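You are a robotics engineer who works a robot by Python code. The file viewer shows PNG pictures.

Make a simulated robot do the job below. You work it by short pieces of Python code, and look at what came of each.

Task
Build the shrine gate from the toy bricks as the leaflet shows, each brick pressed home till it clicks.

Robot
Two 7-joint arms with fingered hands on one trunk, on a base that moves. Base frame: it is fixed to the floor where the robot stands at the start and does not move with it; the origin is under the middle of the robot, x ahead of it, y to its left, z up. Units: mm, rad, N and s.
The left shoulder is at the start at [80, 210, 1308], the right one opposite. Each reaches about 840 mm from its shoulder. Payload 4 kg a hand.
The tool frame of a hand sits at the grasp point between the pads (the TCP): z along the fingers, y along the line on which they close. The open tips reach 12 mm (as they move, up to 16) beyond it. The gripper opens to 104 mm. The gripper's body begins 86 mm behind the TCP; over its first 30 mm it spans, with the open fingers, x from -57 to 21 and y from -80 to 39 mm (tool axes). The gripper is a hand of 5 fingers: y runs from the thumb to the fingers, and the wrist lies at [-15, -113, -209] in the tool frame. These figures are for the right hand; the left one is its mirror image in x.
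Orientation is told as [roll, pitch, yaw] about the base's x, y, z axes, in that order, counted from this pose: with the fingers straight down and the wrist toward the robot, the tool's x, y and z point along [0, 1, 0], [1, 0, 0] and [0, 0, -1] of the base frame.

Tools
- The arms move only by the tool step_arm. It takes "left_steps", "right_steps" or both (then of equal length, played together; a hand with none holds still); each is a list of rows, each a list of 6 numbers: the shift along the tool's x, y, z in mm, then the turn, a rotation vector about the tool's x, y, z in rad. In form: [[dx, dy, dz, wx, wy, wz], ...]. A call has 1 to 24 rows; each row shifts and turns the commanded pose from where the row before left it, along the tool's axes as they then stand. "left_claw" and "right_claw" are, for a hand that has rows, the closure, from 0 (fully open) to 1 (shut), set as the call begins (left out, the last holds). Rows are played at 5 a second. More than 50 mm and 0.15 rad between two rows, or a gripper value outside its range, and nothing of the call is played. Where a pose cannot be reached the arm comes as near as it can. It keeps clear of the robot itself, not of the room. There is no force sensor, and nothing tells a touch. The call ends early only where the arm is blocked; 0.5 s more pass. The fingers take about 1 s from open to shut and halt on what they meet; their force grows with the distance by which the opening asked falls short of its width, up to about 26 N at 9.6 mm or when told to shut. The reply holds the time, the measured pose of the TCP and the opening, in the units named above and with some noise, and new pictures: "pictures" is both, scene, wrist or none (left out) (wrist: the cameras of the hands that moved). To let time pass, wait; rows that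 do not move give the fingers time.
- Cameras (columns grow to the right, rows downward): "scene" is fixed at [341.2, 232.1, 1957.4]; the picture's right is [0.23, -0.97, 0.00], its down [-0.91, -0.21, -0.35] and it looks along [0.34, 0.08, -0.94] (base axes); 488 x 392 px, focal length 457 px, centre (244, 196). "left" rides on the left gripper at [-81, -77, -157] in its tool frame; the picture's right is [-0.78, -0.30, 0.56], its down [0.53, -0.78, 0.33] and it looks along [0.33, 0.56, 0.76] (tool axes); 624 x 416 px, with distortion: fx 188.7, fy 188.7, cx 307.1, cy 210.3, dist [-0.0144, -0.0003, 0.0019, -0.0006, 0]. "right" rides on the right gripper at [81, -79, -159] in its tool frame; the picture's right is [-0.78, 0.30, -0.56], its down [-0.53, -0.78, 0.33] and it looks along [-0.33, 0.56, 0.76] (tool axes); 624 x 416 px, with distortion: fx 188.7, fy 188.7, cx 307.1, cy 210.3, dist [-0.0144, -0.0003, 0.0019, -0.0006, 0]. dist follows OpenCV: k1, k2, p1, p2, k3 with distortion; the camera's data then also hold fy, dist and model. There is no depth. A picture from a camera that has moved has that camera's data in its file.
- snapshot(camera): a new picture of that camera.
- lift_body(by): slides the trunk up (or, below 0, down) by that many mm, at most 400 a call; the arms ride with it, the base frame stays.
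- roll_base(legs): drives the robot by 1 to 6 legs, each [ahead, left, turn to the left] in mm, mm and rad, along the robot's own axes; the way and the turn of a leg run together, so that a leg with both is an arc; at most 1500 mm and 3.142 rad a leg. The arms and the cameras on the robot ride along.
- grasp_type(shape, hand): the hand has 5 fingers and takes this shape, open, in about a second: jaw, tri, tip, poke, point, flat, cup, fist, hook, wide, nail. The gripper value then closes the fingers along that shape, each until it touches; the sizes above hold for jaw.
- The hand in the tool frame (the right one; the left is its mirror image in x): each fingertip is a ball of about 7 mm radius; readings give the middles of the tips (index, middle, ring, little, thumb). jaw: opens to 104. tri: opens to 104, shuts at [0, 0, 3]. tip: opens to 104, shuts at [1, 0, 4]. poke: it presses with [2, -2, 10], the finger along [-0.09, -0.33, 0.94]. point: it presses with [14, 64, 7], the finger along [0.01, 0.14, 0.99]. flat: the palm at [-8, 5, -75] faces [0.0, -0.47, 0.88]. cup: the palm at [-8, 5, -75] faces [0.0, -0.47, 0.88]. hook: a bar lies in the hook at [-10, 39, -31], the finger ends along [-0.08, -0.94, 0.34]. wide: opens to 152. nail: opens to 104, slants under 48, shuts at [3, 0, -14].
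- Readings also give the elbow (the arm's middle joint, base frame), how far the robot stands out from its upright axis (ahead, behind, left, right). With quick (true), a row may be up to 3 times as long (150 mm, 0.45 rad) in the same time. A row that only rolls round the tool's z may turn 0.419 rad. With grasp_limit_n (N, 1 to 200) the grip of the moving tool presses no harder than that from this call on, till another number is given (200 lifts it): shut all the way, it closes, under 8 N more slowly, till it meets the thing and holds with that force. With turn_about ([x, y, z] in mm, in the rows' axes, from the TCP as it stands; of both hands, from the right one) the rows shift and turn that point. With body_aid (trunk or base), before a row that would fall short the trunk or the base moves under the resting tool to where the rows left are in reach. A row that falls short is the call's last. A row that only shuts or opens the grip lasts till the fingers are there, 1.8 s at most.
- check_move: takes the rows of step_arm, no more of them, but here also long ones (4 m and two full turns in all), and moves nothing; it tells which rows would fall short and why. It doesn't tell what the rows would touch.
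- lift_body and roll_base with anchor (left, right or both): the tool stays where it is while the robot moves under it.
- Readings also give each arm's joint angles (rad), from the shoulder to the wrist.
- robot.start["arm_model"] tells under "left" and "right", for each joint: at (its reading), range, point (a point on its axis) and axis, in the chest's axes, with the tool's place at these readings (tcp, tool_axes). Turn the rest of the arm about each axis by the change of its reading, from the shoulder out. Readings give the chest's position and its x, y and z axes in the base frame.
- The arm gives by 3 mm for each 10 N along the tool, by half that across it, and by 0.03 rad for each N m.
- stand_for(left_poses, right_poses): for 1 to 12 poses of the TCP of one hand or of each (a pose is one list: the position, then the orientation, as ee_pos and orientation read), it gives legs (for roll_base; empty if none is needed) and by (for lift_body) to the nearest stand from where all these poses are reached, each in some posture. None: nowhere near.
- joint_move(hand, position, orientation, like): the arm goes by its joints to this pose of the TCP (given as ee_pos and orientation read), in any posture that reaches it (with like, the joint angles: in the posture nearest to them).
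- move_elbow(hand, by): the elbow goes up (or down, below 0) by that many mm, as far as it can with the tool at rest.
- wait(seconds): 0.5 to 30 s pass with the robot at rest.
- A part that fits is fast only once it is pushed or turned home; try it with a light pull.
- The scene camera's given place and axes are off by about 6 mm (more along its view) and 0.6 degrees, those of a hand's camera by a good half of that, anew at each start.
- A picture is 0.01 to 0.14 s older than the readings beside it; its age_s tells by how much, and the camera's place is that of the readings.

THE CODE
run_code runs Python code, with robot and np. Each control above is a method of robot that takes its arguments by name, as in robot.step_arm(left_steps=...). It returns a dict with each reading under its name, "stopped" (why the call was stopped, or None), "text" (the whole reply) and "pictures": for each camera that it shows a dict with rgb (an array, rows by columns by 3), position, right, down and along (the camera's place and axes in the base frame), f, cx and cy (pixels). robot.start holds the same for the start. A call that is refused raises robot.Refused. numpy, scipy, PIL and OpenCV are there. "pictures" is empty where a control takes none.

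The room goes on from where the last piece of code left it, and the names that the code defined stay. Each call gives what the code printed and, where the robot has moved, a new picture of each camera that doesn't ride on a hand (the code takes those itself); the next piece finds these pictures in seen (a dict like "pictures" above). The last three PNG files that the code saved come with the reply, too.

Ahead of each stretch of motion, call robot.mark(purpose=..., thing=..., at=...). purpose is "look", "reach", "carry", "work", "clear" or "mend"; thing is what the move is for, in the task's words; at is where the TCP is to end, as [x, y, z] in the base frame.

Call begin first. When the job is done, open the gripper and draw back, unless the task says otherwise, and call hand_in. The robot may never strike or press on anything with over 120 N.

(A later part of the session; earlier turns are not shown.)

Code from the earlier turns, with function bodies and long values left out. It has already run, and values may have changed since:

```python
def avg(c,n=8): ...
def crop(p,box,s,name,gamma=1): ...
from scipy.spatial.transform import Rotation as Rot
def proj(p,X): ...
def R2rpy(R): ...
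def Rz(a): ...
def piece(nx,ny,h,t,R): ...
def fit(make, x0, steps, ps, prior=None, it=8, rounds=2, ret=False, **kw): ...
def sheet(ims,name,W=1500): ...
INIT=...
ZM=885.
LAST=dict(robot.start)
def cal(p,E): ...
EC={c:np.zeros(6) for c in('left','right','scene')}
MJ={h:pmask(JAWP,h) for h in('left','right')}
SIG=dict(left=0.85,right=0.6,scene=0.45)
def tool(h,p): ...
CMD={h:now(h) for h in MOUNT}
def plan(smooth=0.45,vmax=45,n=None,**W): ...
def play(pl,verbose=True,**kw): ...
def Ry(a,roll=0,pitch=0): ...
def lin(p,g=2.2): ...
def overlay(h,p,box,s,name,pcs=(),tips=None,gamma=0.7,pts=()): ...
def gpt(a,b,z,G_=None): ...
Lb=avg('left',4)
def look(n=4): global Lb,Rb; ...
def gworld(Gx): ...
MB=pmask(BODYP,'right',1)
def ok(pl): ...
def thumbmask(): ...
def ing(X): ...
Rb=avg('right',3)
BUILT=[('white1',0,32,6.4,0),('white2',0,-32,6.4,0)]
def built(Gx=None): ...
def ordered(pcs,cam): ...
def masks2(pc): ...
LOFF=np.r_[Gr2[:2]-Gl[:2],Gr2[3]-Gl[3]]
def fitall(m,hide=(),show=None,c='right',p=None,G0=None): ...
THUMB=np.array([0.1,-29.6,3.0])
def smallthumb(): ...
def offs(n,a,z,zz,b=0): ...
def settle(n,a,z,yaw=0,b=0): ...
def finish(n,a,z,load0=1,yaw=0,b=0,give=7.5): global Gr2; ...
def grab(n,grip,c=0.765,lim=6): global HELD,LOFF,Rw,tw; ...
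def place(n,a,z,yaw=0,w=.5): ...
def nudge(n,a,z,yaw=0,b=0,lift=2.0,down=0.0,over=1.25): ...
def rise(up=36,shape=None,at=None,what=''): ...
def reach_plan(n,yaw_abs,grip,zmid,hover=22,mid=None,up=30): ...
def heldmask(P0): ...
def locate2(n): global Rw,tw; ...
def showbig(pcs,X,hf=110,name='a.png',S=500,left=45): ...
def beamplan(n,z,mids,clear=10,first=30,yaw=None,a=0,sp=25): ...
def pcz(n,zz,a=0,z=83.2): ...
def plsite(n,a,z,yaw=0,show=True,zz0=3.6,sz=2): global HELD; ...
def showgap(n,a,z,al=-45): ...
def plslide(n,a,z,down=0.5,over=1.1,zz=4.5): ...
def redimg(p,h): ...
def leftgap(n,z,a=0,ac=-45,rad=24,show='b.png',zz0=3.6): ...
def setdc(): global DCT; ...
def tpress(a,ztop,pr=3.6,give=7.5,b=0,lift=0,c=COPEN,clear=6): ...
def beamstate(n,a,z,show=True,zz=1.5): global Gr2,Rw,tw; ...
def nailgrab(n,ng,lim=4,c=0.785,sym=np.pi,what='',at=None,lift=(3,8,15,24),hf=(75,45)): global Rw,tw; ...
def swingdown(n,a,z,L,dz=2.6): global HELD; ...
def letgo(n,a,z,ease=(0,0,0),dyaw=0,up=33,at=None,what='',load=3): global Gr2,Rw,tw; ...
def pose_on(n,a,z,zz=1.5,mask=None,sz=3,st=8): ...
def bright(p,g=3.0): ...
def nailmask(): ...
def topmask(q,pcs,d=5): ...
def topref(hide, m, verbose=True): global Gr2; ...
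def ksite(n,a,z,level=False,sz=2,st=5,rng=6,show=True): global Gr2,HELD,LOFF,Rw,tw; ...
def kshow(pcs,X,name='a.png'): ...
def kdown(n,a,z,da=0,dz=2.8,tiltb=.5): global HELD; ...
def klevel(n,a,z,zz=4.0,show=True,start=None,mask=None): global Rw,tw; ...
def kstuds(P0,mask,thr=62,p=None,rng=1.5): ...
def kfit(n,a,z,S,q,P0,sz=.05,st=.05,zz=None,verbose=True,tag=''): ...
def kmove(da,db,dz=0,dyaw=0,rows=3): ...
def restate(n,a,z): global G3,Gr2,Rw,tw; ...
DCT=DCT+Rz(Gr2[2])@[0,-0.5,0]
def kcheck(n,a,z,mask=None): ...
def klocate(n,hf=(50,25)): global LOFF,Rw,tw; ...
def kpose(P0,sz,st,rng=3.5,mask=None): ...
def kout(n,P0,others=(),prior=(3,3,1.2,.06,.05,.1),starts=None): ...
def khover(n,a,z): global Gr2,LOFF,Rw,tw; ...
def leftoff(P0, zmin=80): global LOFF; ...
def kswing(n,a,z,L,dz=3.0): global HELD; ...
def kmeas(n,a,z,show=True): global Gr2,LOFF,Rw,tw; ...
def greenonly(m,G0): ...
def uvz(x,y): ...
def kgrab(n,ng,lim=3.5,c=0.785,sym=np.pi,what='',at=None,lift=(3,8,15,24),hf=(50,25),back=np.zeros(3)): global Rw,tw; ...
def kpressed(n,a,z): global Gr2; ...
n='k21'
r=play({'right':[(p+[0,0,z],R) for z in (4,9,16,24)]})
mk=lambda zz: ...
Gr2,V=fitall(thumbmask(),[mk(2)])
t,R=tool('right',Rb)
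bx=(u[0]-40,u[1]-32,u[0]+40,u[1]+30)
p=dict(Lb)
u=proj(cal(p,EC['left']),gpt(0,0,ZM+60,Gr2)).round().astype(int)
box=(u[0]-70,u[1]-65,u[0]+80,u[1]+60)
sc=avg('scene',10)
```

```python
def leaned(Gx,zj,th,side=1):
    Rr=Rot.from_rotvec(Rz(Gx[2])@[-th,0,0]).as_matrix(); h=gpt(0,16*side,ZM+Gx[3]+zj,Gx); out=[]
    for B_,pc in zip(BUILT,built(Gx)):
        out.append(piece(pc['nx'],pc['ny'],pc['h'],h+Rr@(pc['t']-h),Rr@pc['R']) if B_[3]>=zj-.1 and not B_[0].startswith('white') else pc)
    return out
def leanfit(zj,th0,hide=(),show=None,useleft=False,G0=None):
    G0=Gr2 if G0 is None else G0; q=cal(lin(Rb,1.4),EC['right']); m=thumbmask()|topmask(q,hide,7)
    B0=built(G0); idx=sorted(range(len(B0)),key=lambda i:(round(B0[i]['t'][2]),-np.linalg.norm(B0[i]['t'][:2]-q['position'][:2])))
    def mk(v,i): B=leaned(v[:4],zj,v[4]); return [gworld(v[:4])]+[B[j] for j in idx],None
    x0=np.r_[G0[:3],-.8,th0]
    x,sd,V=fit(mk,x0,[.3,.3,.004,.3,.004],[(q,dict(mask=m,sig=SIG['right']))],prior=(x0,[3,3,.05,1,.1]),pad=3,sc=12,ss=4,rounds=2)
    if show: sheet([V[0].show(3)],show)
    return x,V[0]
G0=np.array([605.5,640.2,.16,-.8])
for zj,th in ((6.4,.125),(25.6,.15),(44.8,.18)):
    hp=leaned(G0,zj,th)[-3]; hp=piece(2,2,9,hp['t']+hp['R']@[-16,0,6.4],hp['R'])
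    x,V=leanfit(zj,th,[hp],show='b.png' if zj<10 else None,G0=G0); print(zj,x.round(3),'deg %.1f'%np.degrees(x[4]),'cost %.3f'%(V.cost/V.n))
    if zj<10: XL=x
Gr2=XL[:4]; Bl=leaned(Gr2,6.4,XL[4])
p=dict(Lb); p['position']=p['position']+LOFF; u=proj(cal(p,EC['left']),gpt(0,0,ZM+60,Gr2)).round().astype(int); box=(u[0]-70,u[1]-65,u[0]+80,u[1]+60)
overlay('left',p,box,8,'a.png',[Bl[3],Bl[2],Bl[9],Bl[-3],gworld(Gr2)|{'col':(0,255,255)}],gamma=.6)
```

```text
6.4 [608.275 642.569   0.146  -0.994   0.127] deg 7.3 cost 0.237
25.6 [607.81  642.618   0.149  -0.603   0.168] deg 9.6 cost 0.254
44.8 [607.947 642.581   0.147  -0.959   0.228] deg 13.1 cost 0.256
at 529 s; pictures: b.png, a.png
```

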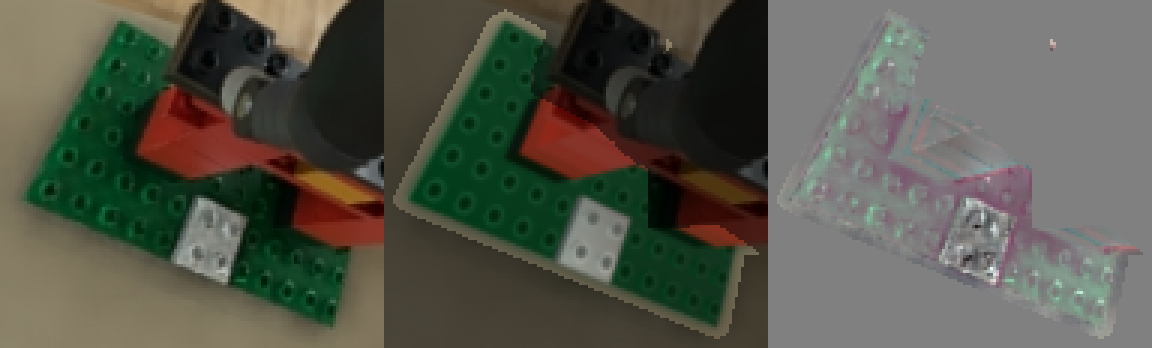

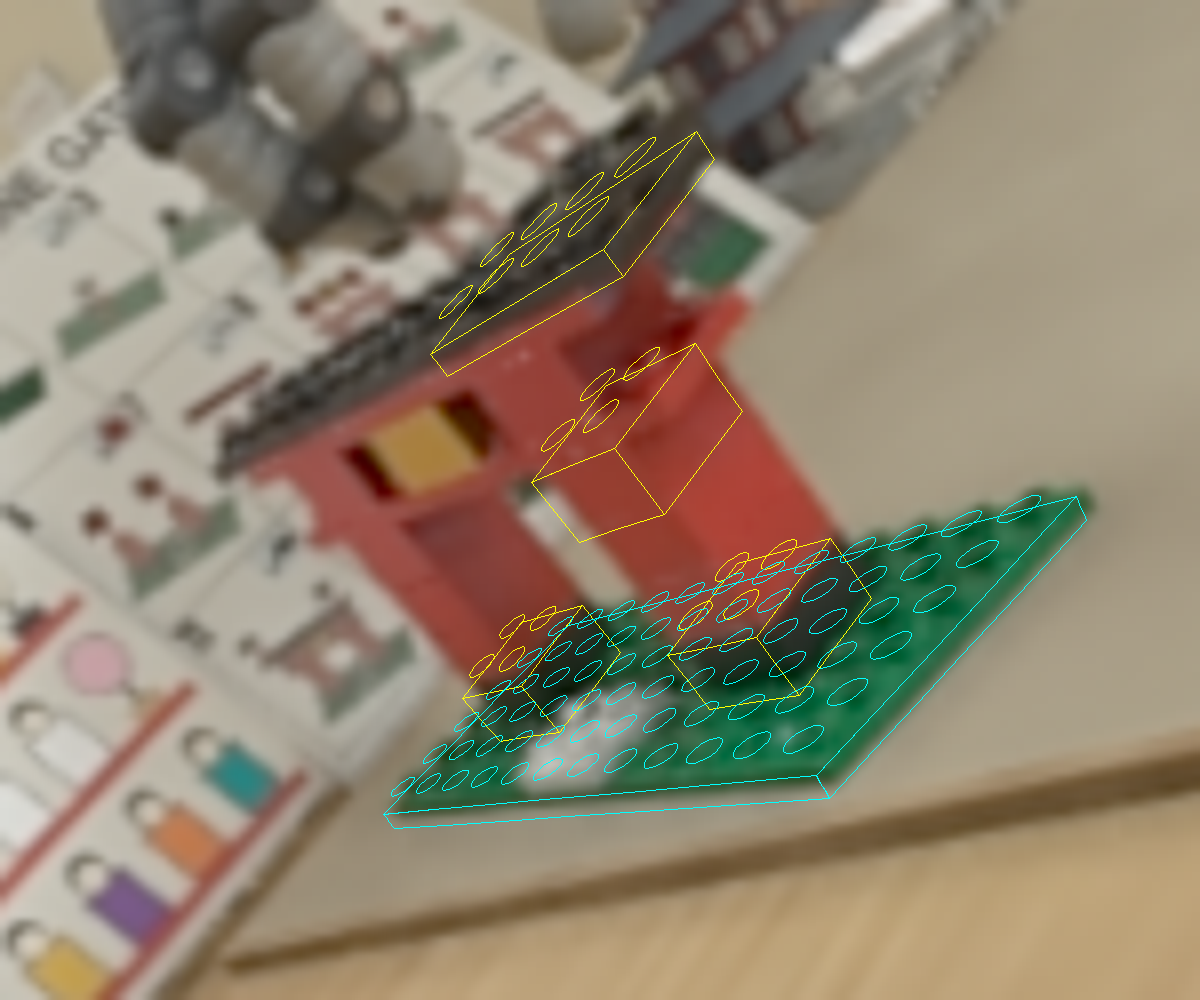

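```python
TH=XL[4]
def towerpose(th,z,Gx=None,a=0):
    Gx=Gr2 if Gx is None else Gx
    Rr=Rot.from_rotvec(Rz(Gx[2])@[-th,0,0]).as_matrix(); h=gpt(0,16,ZM+Gx[3]+6.4,Gx); R=Rr@Ry(Gx[2]+np.pi/2)
    return h+Rr@(gpt(a,0,ZM+Gx[3]+z,Gx)-h)-R@[0.2,-0.9,0],R
setdc(); print(DCT)
p1,R1=towerpose(TH,143); p,R=CMD['right']
robot.mark(purpose='mend',thing='shrine gate, leaning on its base',at=towerpose(TH,114)[0].round().tolist())
pl=plan(right=[((p+p1+DCT)/2+[0,0,8],Rot.from_matrix([R,R1]).mean().as_matrix(),20),(p1+DCT,R1,12)],smooth=.3); o=ok(pl); print(o,len(pl['right']))
for p_,R_ in pl['right']: print(ing(p_-DCT+R_@THUMB))
if o.startswith('every'):
    r=play(pl); print(r['right_fingertips']); look(12)
    hp=leaned(Gr2,6.4,TH)[-3]; hp=piece(2,2,9,hp['t']+hp['R']@[-16,0,6.4],hp['R'])
    XL,V=leanfit(6.4,TH,[hp]); Gr2=XL[:4]; TH=XL[4]; print(XL.round(3),np.degrees(TH),V.cost/V.n)
    t,R=tool('right',Rb); pw,Rw_=towerpose(TH,143); print('off in tool',(R.T@(pw-t)).round(2),np.degrees(Rot.from_matrix(R.T@Rw_).as_rotvec()).round(2))
    Bl=leaned(Gr2,6.4,TH); overlay('right',Rb,(160,140,360,320),5.5,'b.png',Bl[-3:]+[gworld(Gr2)|{'col':(0,255,255)}],gamma=.6)
```

```text
[-2.48374446  0.45576067 -0.90644452]
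every row is in reach 8
[-77.01  -4.87 153.27]
[-60.38  -6.33 154.85]
[-43.55  -7.79 156.15]
[-32.16  -8.76 154.13]
[-22.03  -9.62 151.13]
[-12.14 -10.45 148.2 ]
[ -2.66 -11.24 145.39]
[  0.1  -11.47 144.58]
t531.3 right at [ 605.2   658.54 1037.96] rpy [-0.03  7.15 98.61] err [ 1.87 -2.6   0.63] [ 0.11 -0.01  0.26] w 43.4 q [-0.65  1.25  1.27  1.21 -0.65 -1.57 -1.27]
["right joints allow a turn about the tool's z of: [2.618, -1.047]"]
[[8.4, 29.7, 3.5], [-8.9, 29.2, 4.2], [-25.2, -6.8, -54.9], [-35.8, -7.9, -62.0], [-0.8, -29.8, 3.4]]
[607.651 642.014   0.148  -0.804   0.136] 7.791696710280694 0.2366913930580293
off in tool [-0.2   2.77 -0.79] [0.64 0.05 0.16]
at 531 s; pictures: scene, b.png
```

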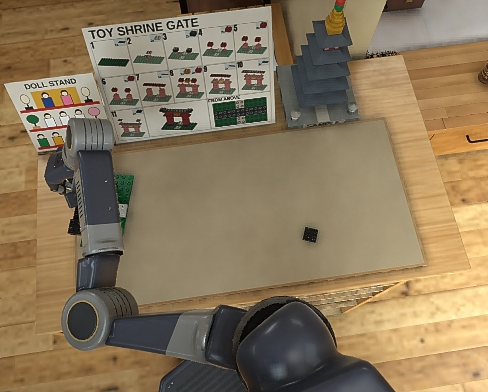

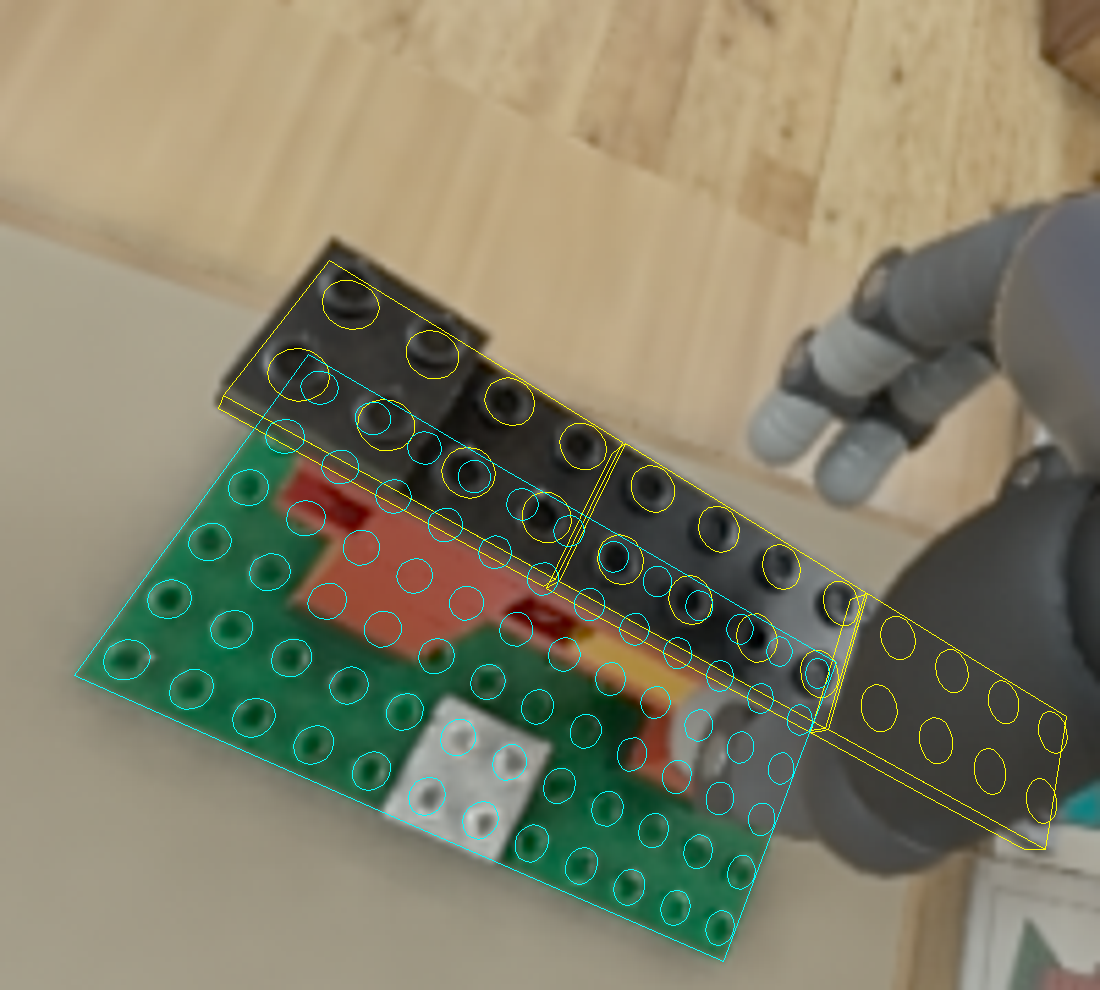

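```python
setdc()
pa,Ra=towerpose(TH,134); pb,Rb_=towerpose(TH,114)
r=play(plan(right=[(pa+DCT,Ra,9),(pb+DCT,Rb_,8)],smooth=.3)); print(r['right_fingertips'])
def leanlook(th,show=True):
    global XL,Gr2,TH
    look(12); hp=leaned(Gr2,6.4,th)[-3]; hp=piece(2,2,9,hp['t']+hp['R']@[-16,0,6.4],hp['R'])
    XL,V=leanfit(6.4,th,[hp]); Gr2=XL[:4]; TH=XL[4]; print(XL.round(3),'lean %.2f'%np.degrees(TH),'cost %.3f'%(V.cost/V.n))
    t,R=tool('right',Rb); pw,Rw_=towerpose(TH,114); print('off in tool',(R.T@(pw-t)).round(2),np.degrees(Rot.from_matrix(R.T@Rw_).as_rotvec()).round(2))
    if show:
        Bl=leaned(Gr2,6.4,TH); p=dict(Lb); u=proj(cal(p,EC['left']),gpt(0,0,ZM+65,Gr2)).round().astype(int); box=(u[0]-65,u[1]-65,u[0]+75,u[1]+58)
        sheet([overlay('right',Rb,(160,130,350,320),3.6,None,Bl[-3:-1]+Bl[:2],gamma=.6),overlay('left',p,box,5.5,None,[],gamma=.6)],'a.png',W=1500)
leanlook(TH)
```

```text
t532.8 right at [ 605.44  660.22 1009.17] rpy [-0.03  7.65 98.69] err [1.76 0.12 0.14] [ 0.15 -0.01  0.24] w 43.4 q [-0.65  1.19  1.29  1.18 -0.62 -1.52 -1.27]
["right joints allow a turn about the tool's z of: [2.443, -1.047]"]
[[8.4, 29.7, 3.5], [-8.9, 29.2, 4.2], [-25.2, -6.8, -54.9], [-35.8, -7.9, -62.0], [-0.8, -29.8, 3.4]]
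[609.202 643.585   0.15   -1.18    0.134] lean 7.65 cost 0.214
off in tool [-1.43 -1.65  0.11] [0.01 0.04 0.07]
at 533 s; pictures: scene, a.png
```

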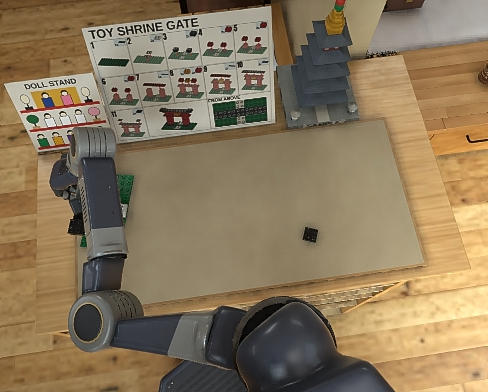

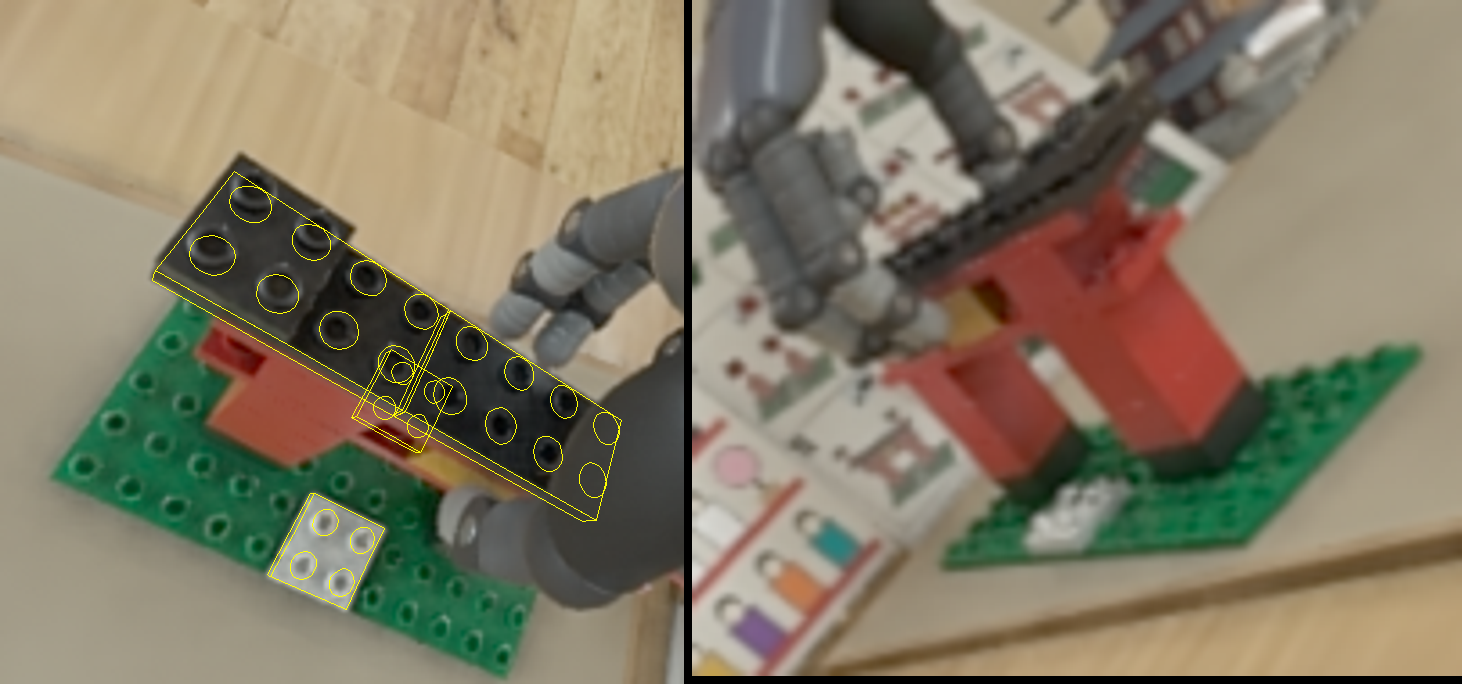

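```python
setdc(); pb,Rb_=towerpose(TH,114); R=CMD['right'][1]
r=play({'right':[(pb+DCT,R)]*4},right_claw=0.765,grasp_limit_n=14); print(r['right_fingertips']); leanlook(TH)
```

```text
t534.0 right at [ 606.08  658.86 1009.31] rpy [-0.03  7.6  98.54] err [0.74 0.17 0.17] [0.19 0.   0.09] w 29.2 q [-0.64  1.19  1.29  1.18 -0.62 -1.52 -1.27]
["right joints allow a turn about the tool's z of: [2.443, -1.047]"]
[[9.6, 21.0, 4.9], [-8.2, 20.9, 3.9], [-24.9, -6.4, -59.2], [-35.1, -7.0, -64.9], [0.3, -20.8, 1.6]]
[607.487 643.273   0.146   0.56    0.15 ] lean 8.60 cost 0.211
off in tool [ 0.66  1.3  -1.9 ] [1.   0.06 0.2 ]
at 534 s; pictures: scene, a.png
```

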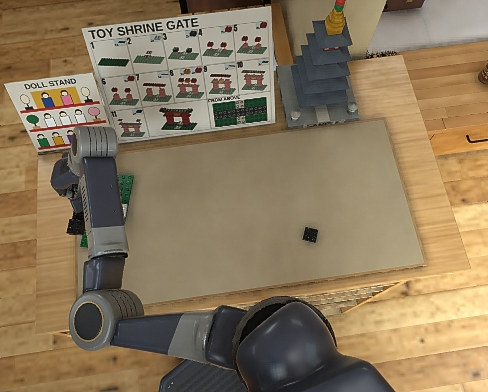

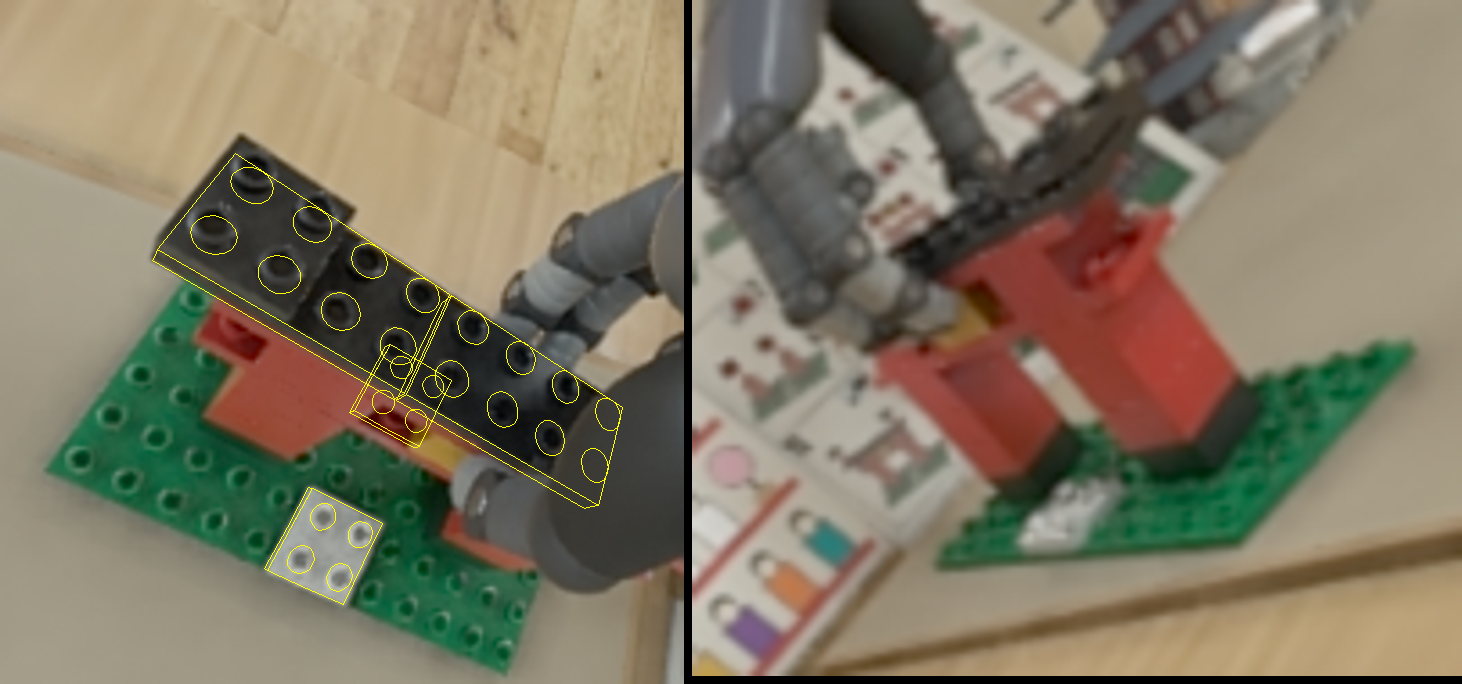

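```python
setdc(); h=gpt(0,16,ZM+Gr2[3]+6.4,Gr2)+DCT; p,R=CMD['right']; ax=Rz(Gr2[2])@[1,0,0]
def swing(p,R,h,ang,down):
    Q=Rot.from_rotvec(ax*ang).as_matrix(); return h+Q@(p+R[:,2]*down-h),Q@R
rows=[swing(p,R,h,np.radians(d),k) for d,k in ((0,2.5),(.7,4.5),(2,5.5),(3.5,5.5),(5,5.5),(6.5,5.5),(7.6,5.5),(8.0,5.5))]
r=play({'right':rows}); print(r['right_fingertips']); leanlook(0.02)
```

```text
t536.0 right at [ 607.57  643.81 1006.33] rpy [-0.36 -0.52 98.47] err [ 0.07 -0.18  3.78] [ 0.36 -0.29  0.02] w 29.1 q [-0.67  1.16  1.39  1.33 -0.48 -1.53 -1.42]
["right joints allow a turn about the tool's z of: [2.967, -1.396]"]
[[7.9, 19.7, 3.1], [-9.4, 20.7, 2.7], [-25.1, -3.9, -65.7], [-37.6, -5.9, -70.0], [0.3, -20.8, 1.6]]
[607.101 642.522   0.14   -0.945   0.014] lean 0.81 cost 0.244
off in tool [ 0.42  1.24 -2.33] [1.34 0.36 0.44]
at 536 s; pictures: scene, a.png
```

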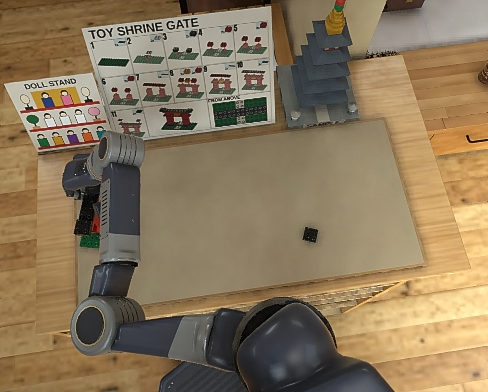

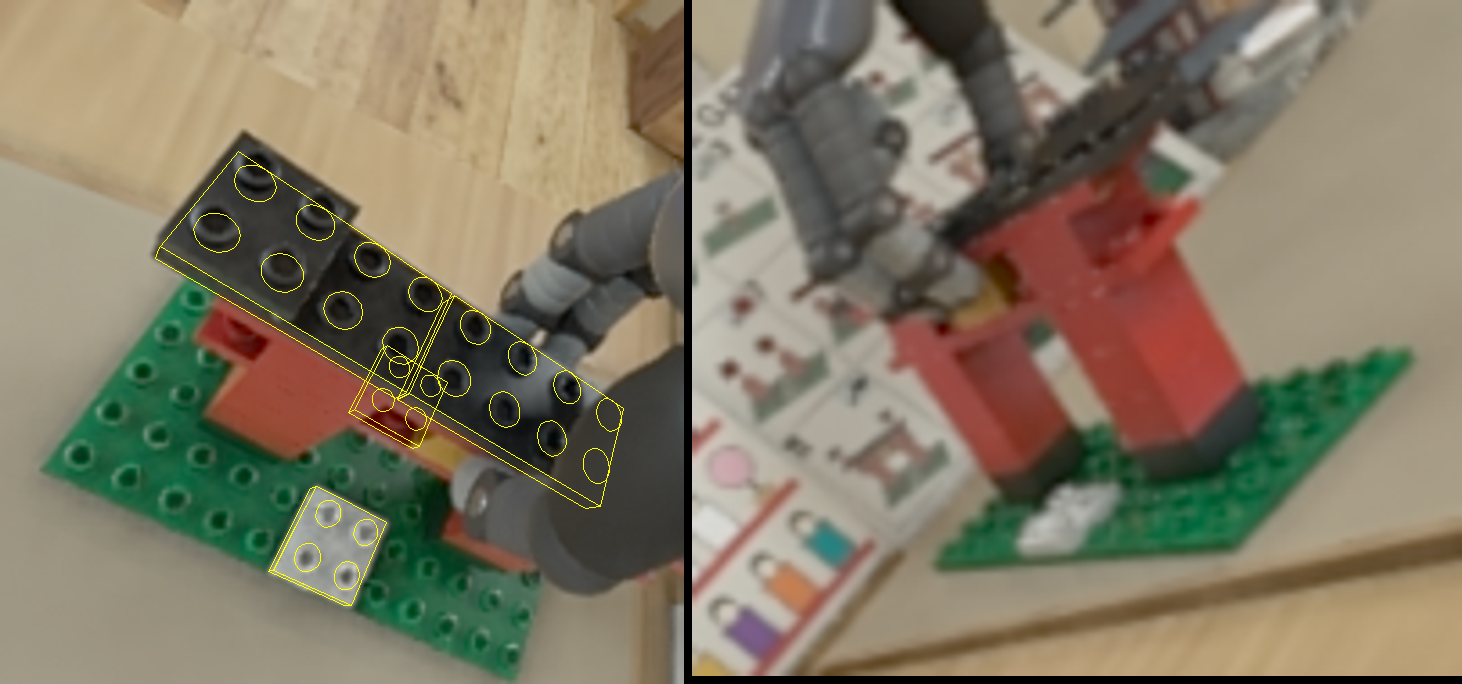

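```python
def posed(Gx,v):
    # tower lifted by v[0], rolled by v[1] about its foot centre, pitched by v[2]
    Rr=Rot.from_rotvec(Rz(Gx[2])@[-v[1],v[2],0]).as_matrix(); h=gpt(0,0,ZM+Gx[3]+6.4,Gx); out=[]
    for B_,pc in zip(BUILT,built(Gx)):
        out.append(pc if B_[0].startswith('white') else piece(pc['nx'],pc['ny'],pc['h'],h+Rr@(pc['t']-h)+[0,0,v[0]],Rr@pc['R']))
    return out
def footfit(hide=(),m=None,c='right',z0=0.,show=None,G0=None,pr=(2,.05,.02)):
    G0=Gr2 if G0 is None else G0; q=cal(lin(Rb if c=='right' else Lb,1.4),EC[c]); m=(thumbmask() if m is None else m)|topmask(q,hide,7)
    B0=built(G0); idx=sorted(range(len(B0)),key=lambda i:(round(B0[i]['t'][2]),-np.linalg.norm(B0[i]['t'][:2]-q['position'][:2])))
    def mk(v,i): B=posed(v[:4],v[4:]); return [gworld(v[:4])]+[B[j] for j in idx],None
    x0=np.r_[G0[:3],-.8,z0,0.005,0]
    x,sd,V=fit(mk,x0,[.3,.3,.004,.3,.3,.004,.003],[(q,dict(mask=m,sig=SIG[c]))],prior=(x0,[3,3,.05,1.5,*pr]),pad=3,sc=12,ss=4,rounds=2)
    print(c,'green',x[:4].round(3),'lift %.2f +- %.2f'%(x[4],sd[4]),'lean %.2f pitch %.2f'%tuple(np.degrees(x[5:])),'cost %.3f'%(V[0].cost/V[0].n))
    if show: sheet([V[0].show(3)],show)
    return x
hp=piece(2,2,9,gpt(-80,1,ZM+121.6,Gr2),Rz(Gr2[2]))
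for z0 in (0,2.5): x=footfit([hp],z0=z0)
look(20); p=dict(Lb); u=proj(cal(p,EC['left']),gpt(0,0,ZM+15,Gr2)).round().astype(int); box=(u[0]-32,u[1]-22,u[0]+42,u[1]+18)
u=proj(cal(Rb,EC['right']),gpt(-48,-16,ZM+15,Gr2)).round().astype(int); bx=(u[0]-26,u[1]-18,u[0]+30,u[1]+18)
sheet([overlay('left',p,box,15,None,[],gamma=.5),overlay('right',Rb,bx,19,None,[],gamma=.45)],'a.png',W=1140)
```

```text
right green [607.151 642.49    0.139  -0.851] lift 1.55 +- 0.13 lean 0.50 pitch -0.39 cost 0.240
right green [607.171 642.481   0.14   -0.722] lift 1.83 +- 0.11 lean 0.41 pitch -0.42 cost 0.240
at 536 s; pictures: a.png
```

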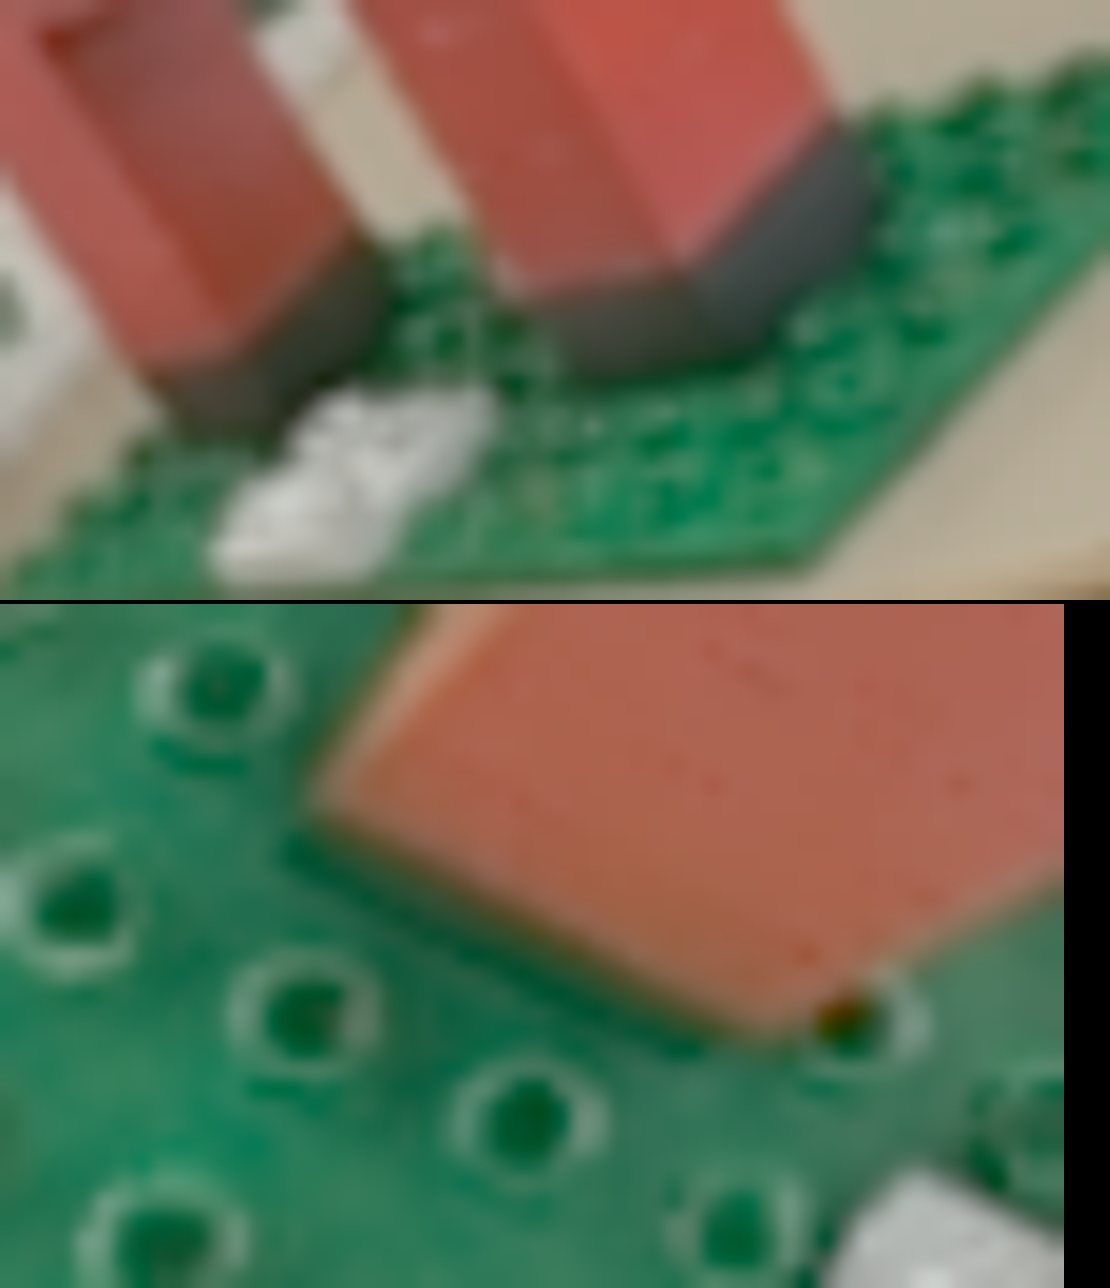

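```python
def footlook(z0=1.0):
    global Gr2
    look(16); hp=piece(2,2,9,gpt(-80,0,ZM+121.6+z0,Gr2),Rz(Gr2[2])); x=footfit([hp],z0=z0); Gr2=x[:4]
    t,R=tool('right',Rb); print('hand',ing(t),'cmd',ing(CMD['right'][0]-DCT),LAST['right_fingertips'])
    p=dict(Lb); u=proj(cal(p,EC['left']),gpt(0,0,ZM+65,Gr2)).round().astype(int); box=(u[0]-65,u[1]-65,u[0]+75,u[1]+58)
    sheet([overlay('right',Rb,(160,130,350,320),3.6,None,[],gamma=.6),overlay('left',p,box,5.5,None,[],gamma=.6)],'a.png',W=1500); return x
Gr2=x[:4]; print('hand',ing(tool('right',Rb)[0]),'cmd',ing(CMD['right'][0]-DCT))
p,R=CMD['right']; e=Rz(Gr2[2])@[0,-.6,0]
r=play({'right':[(p+e*f+[0,0,-z],R) for z,f in ((0,0),(0,0),(2.5,.5),(5,1),(7.5,1))]},right_claw=0.80,grasp_limit_n=200); x=footlook()
```

```text
hand [  0.58   1.26 111.64] cmd [  1.29   1.51 108.03]
t537.5 right at [ 608.49  644.42 1005.53] rpy [-0.5  -0.74 98.46] err [ 0.91  1.03 10.48] [ 0.59 -0.4   0.  ] w 26.9 q [-0.66  1.16  1.39  1.32 -0.48 -1.53 -1.42]
["right joints allow a turn about the tool's z of: [2.967, -1.396]"]
right green [607.831 643.201   0.139  -0.943] lift 1.23 +- 0.12 lean 0.35 pitch -0.30 cost 0.236
hand [  0.82   1.11 111.06] cmd [  0.54   0.29 100.75] [[9.1, 19.1, 3.7], [-8.2, 19.0, 3.9], [-25.1, -3.9, -65.7], [-37.6, -5.9, -70.0], [0.3, -20.8, 1.6]]
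at 538 s; pictures: scene, a.png
```

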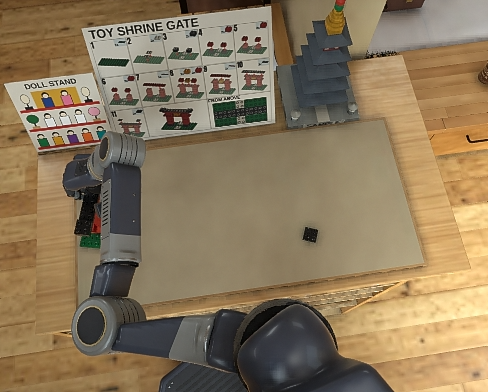

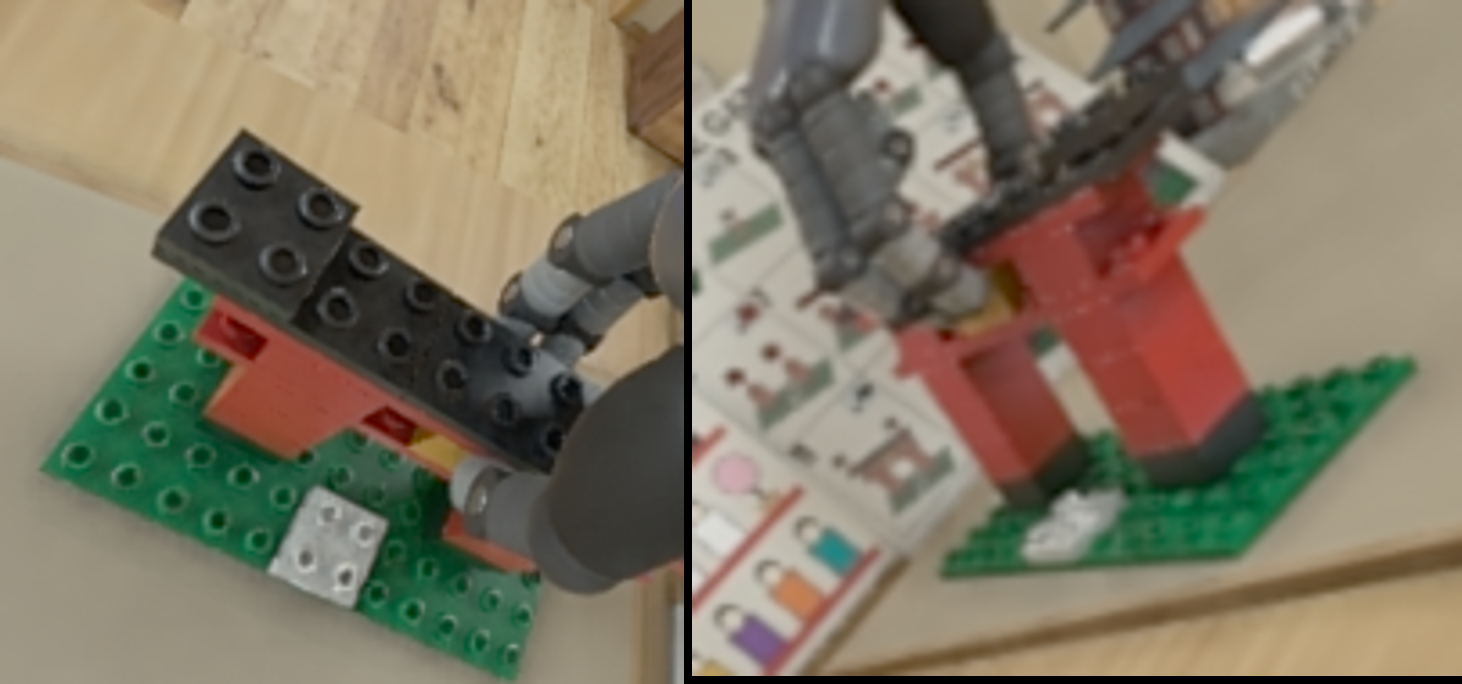

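```python
p,R=CMD['right']; e=Rz(Gr2[2])@[0,-.3,0]
r=play({'right':[(p+e*f+[0,0,-z],R) for z,f in ((3,.5),(6,1),(8.5,1))]}); x=footlook(0.5)
```

```text
t538.5 right at [ 608.86  644.08 1001.58] rpy [-0.61 -0.95 98.42] err [ 1.23  0.99 15.03] [ 0.82 -0.48 -0.04] w 27.9 q [-0.66  1.15  1.39  1.32 -0.46 -1.52 -1.42]
["right joints allow a turn about the tool's z of: [2.967, -1.396]"]
right green [607.876 643.352   0.137  -1.687] lift 0.78 +- 0.13 lean -0.09 pitch -0.06 cost 0.244
hand [  1.07   0.59 107.85] cmd [ 0.47 -0.16 92.99] [[7.3, 18.9, 3.8], [-8.2, 19.0, 3.9], [-25.1, -3.9, -65.7], [-37.6, -5.9, -70.0], [0.3, -20.8, 1.6]]
at 539 s; pictures: scene, a.png
```

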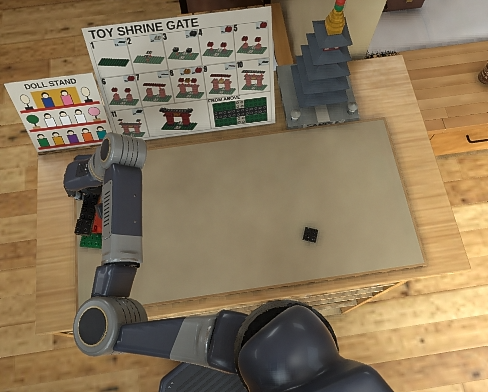

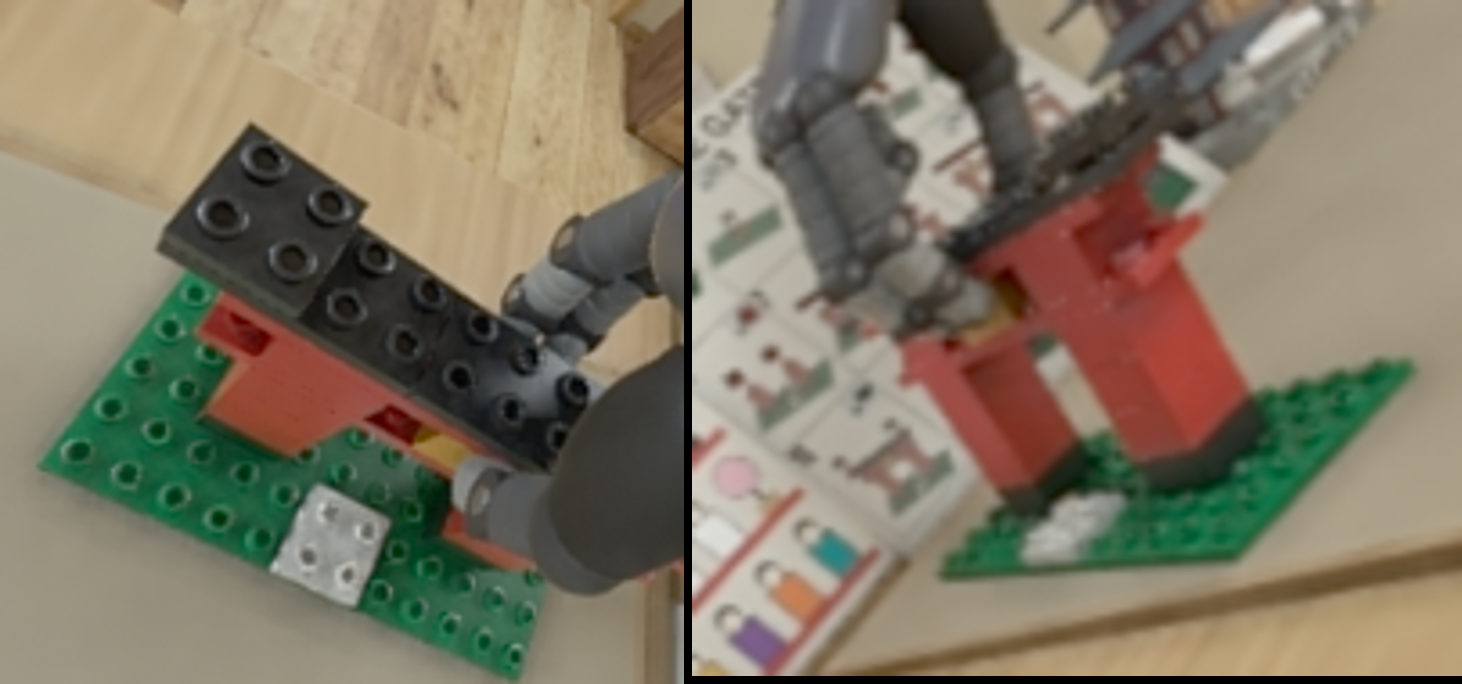

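```python
def leftfoot(z0,zmax=70,show=None):
    q=cal(lin(Lb,1.3),EC['left']); q['position']=q['position']+LOFF
    B0=built(); keep=[i for i,B_ in enumerate(BUILT)]; idx=sorted(keep,key=lambda i:(round(B0[i]['t'][2]),-np.linalg.norm(B0[i]['t'][:2]-q['position'][:2])))
    foc=[0]+[k+1 for k,i in enumerate(idx) if BUILT[i][3]<30]
    def mk(v,i):
        d=q['right']*v[0]+q['down']*v[1]; B=posed(Gr2,[v[2],0,0]); pcs=[gworld(Gr2)]+[B[j] for j in idx]
        return [dict(pc,t=pc['t']+d) for pc in pcs],None
    x,sd,V=fit(mk,[0,0,z0],[.4,.4,.4],[(q,dict(mask=MJ['left'],sig=.85))],prior=([0,0,z0],[4,4,5]),focus=foc,pad=3,sc=12,ss=5,rounds=2,it=8)
    print('left: shift',x[:2].round(2),'lift %.2f +- %.2f'%(x[2],sd[2]),'cost %.3f'%(V[0].cost/V[0].n))
    if show: sheet([V[0].show(4)],show)
    return x
Gl,V=fitall(masks2(built()[-2])[1],[],c='left',p=Lb); LOFF=np.r_[Gr2[:2]-Gl[:2],Gr2[3]-Gl[3]]
for z0 in (0,1.5,3): leftfoot(z0,show='a.png')
```

```text
left: shift [-0.05  0.07] lift 0.06 +- 0.12 cost 0.160
left: shift [-0.03  0.09] lift 0.05 +- 0.13 cost 0.163
left: shift [-0.01  0.08] lift 0.17 +- 0.13 cost 0.163
at 539 s; pictures: a.png
```

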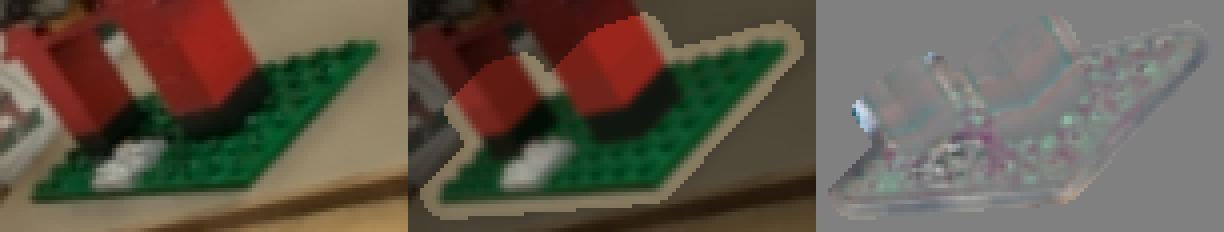

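```python
p,R=CMD['right']; e=Rz(Gr2[2])@[.5,.6,0]; Ru=Ry(R2rpy(R)[2])
r=play({'right':[(p+e*f+[0,0,z],R) for z,f in ((5,.3),(10,.7),(13.5,1))]}); print(r['right_fingertips'])
p,R=CMD['right']
robot.mark(purpose='mend',thing='black 2x2 plate, rolled on its studs',at=gpt(-80,0,ZM+140,Gr2).round().tolist())
r=play({'right':[(p+[0,0,z],R_) for z,R_ in ((.7,R),(1.4,R),(5,R),(18,Ru),(34,Ru),(48,Ru))]},right_claw=0.58); print(r['right_fingertips'])
look(16); hp=piece(2,2,9,gpt(-80,0,ZM+121.6,Gr2),Rz(Gr2[2])); x=footfit([hp],z0=0); Gr2=x[:4]; setdc()
Gl,V=fitall(masks2(built()[-2])[1],[hp],c='left',p=Lb); LOFF=np.r_[Gr2[:2]-Gl[:2],Gr2[3]-Gl[3]]; leftfoot(1.5)
p=dict(Lb); u=proj(cal(p,EC['left']),gpt(0,0,ZM+65,Gr2)).round().astype(int); box=(u[0]-65,u[1]-65,u[0]+75,u[1]+58)
sheet([overlay('right',Rb,(170,160,340,320),4.2,None,[],gamma=.55),overlay('left',p,box,5.5,None,[],gamma=.6)],'a.png',W=1500); print(ing(tool('right',Rb)[0]))
```

```text
t539.4 right at [ 608.48  643.73 1002.61] rpy [-0.16 -0.5  98.45] err [ 0.44 -0.03  2.56] [ 0.31 -0.11 -0.  ] w 26.5 q [-0.66  1.16  1.38  1.33 -0.47 -1.54 -1.42]
["right joints allow a turn about the tool's z of: [2.967, -1.396]"]
[[8.1, 20.2, 3.6], [-7.5, 20.1, 1.9], [-25.1, -3.9, -65.7], [-37.6, -5.9, -70.0], [0.3, -20.8, 1.6]]
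t541.8 right at [ 609.72  641.83 1047.96] rpy [-0.19 -0.22 98.41] err [ 1.69 -1.92 -0.09] [ 0.24 -0.16 -0.04] w 44.4 q [-0.66  1.23  1.33  1.37 -0.53 -1.62 -1.39]
["right joints allow a turn about the tool's z of: [2.967, -1.396]"]
[[8.7, 29.0, 4.5], [-9.0, 29.1, 2.7], [-24.6, -6.9, -56.7], [-35.3, -8.2, -61.9], [0.3, -29.1, 3.1]]
right green [608.492 644.074   0.139  -2.217] lift 1.10 +- 0.16 lean 0.00 pitch 0.10 cost 0.215
left: shift [0.1  0.11] lift 0.30 +- 0.11 cost 0.161
[  0.91  -2.39 154.77]
at 542 s; pictures: scene, a.png
```

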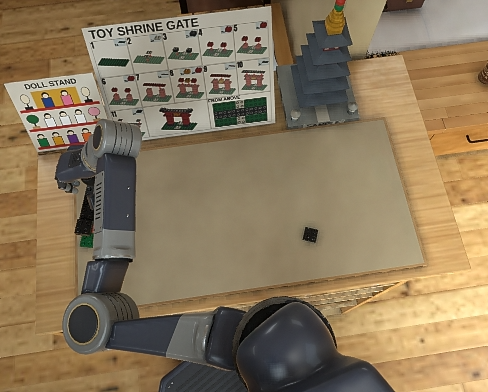

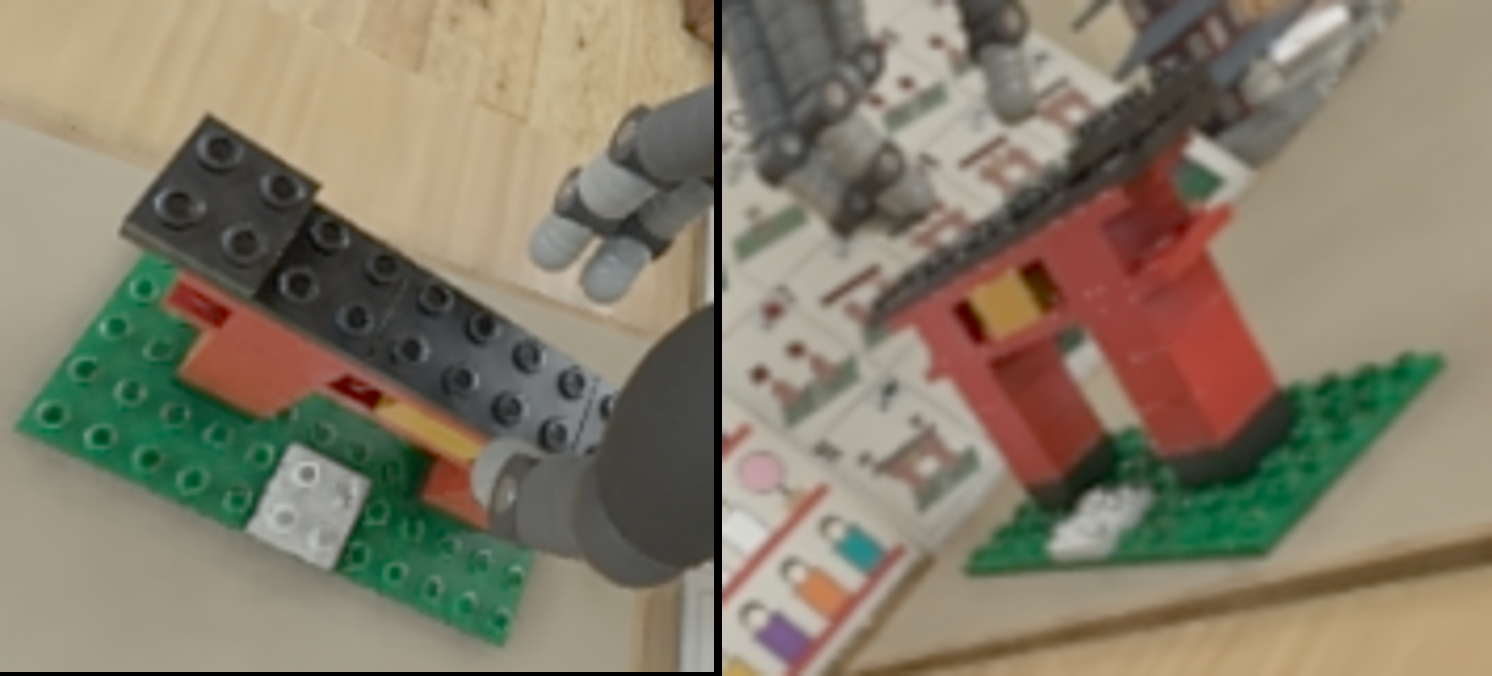

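```python
Gr2,V=fitall(thumbmask(),[hp]); topref([hp],thumbmask()); print(Gr2.round(3))
P0=piece(*INIT[n][:3],gpt(-80,0,ZM+Gr2[3]+121.6+1.8,Gr2),Rz(Gr2[2])); S,q=kstuds(P0,MB,rng=2.5)
kfit(n,-80,121.6,S,q,P0,sz=1.5,st=8,zz=1.8,tag='%d studs free'%len(S))
t3,R3=kout(n,P0,[gworld(Gr2)]+ordered(built(),Rb['position']),prior=(1,1,2,.15,.15,.03),starts=[(0,0,0)]); print('outline',(ing(t3)-[-80,0,121.6]).round(2),np.degrees(Rz(-Gr2[2])@R3[:,2])[:2].round(1))
setdc(); Rn=Ry(Gr2[2]+np.pi/2); p,R=CMD['right']; tg=gpt(-80,0,ZM+Gr2[3]+128+3.5+4.5+11+6,Gr2)+DCT
pl=plan(right=[((p+tg)/2+[0,0,3],Rn,18),(tg,Rn,12)],smooth=.3,n=7); print(ok(pl),[ing(a_-DCT) for a_,_ in pl['right']])
r=play(pl,right_claw=1.0,grasp_limit_n=20); print(r['right_fingertips'])
look(12); Gr2,V=fitall(thumbmask(),[hp]); t,R=tool('right',Rb); print(Gr2.round(3),[ing(t+R@np.array(r['right_fingertips'][k])) for k in (0,1,4)])
kshow([piece(*INIT[n][:3],gpt(-80,0,ZM+Gr2[3]+121.6,Gr2),Rz(Gr2[2]))],gpt(-80,0,ZM+132,Gr2))
```

```text
topref 10 studs, shift a,b [-0.49 -0.55] z 1.38 yaw -0.04 rms px 0.17
[608.069 643.317   0.139   0.699]
4 studs free [ 0.59 -0.16  2.05] yaw -0.64 tilt a,b [-1.9 -5.3] res [-0.1 -0.   0.1  0.   0.1  0.  -0.1 -0. ]
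outline [0.5  1.31 0.1 ] [-0.8 -7.8]
every row is in reach [array([ -4.6 ,  -1.58, 152.38]), array([-22.23,  -1.21, 153.93]), array([-39.33,  -0.85, 155.18]), array([-52.08,  -0.58, 154.66]), array([-64.06,  -0.33, 153.95]), array([-75.85,  -0.09, 153.25]), array([-80.,  -0., 153.])]
t543.7 right at [ 529.51  632.73 1048.65] rpy [-0.13 -0.2  97.81] err [ 2.36 -1.44 -0.54] [ 0.22 -0.1  -0.14] w 0.3 q [-0.94  1.18  1.36  1.62 -0.54 -1.63 -1.31]
["right joints allow a turn about the tool's z of: [3.491, -2.269]"]
[[7.9, 2.6, 3.5], [-8.9, 2.9, 3.6], [-24.6, -6.9, -56.7], [-35.3, -8.2, -61.9], [0.0, -6.1, 3.4]]
[608.976 642.947   0.138  -0.576] [array([-88.01,   3.42, 150.31]), array([-71.21,   3.7 , 150.25]), array([-80.12,  -5.29, 150.4 ])]
at 544 s; pictures: scene, a.png
```

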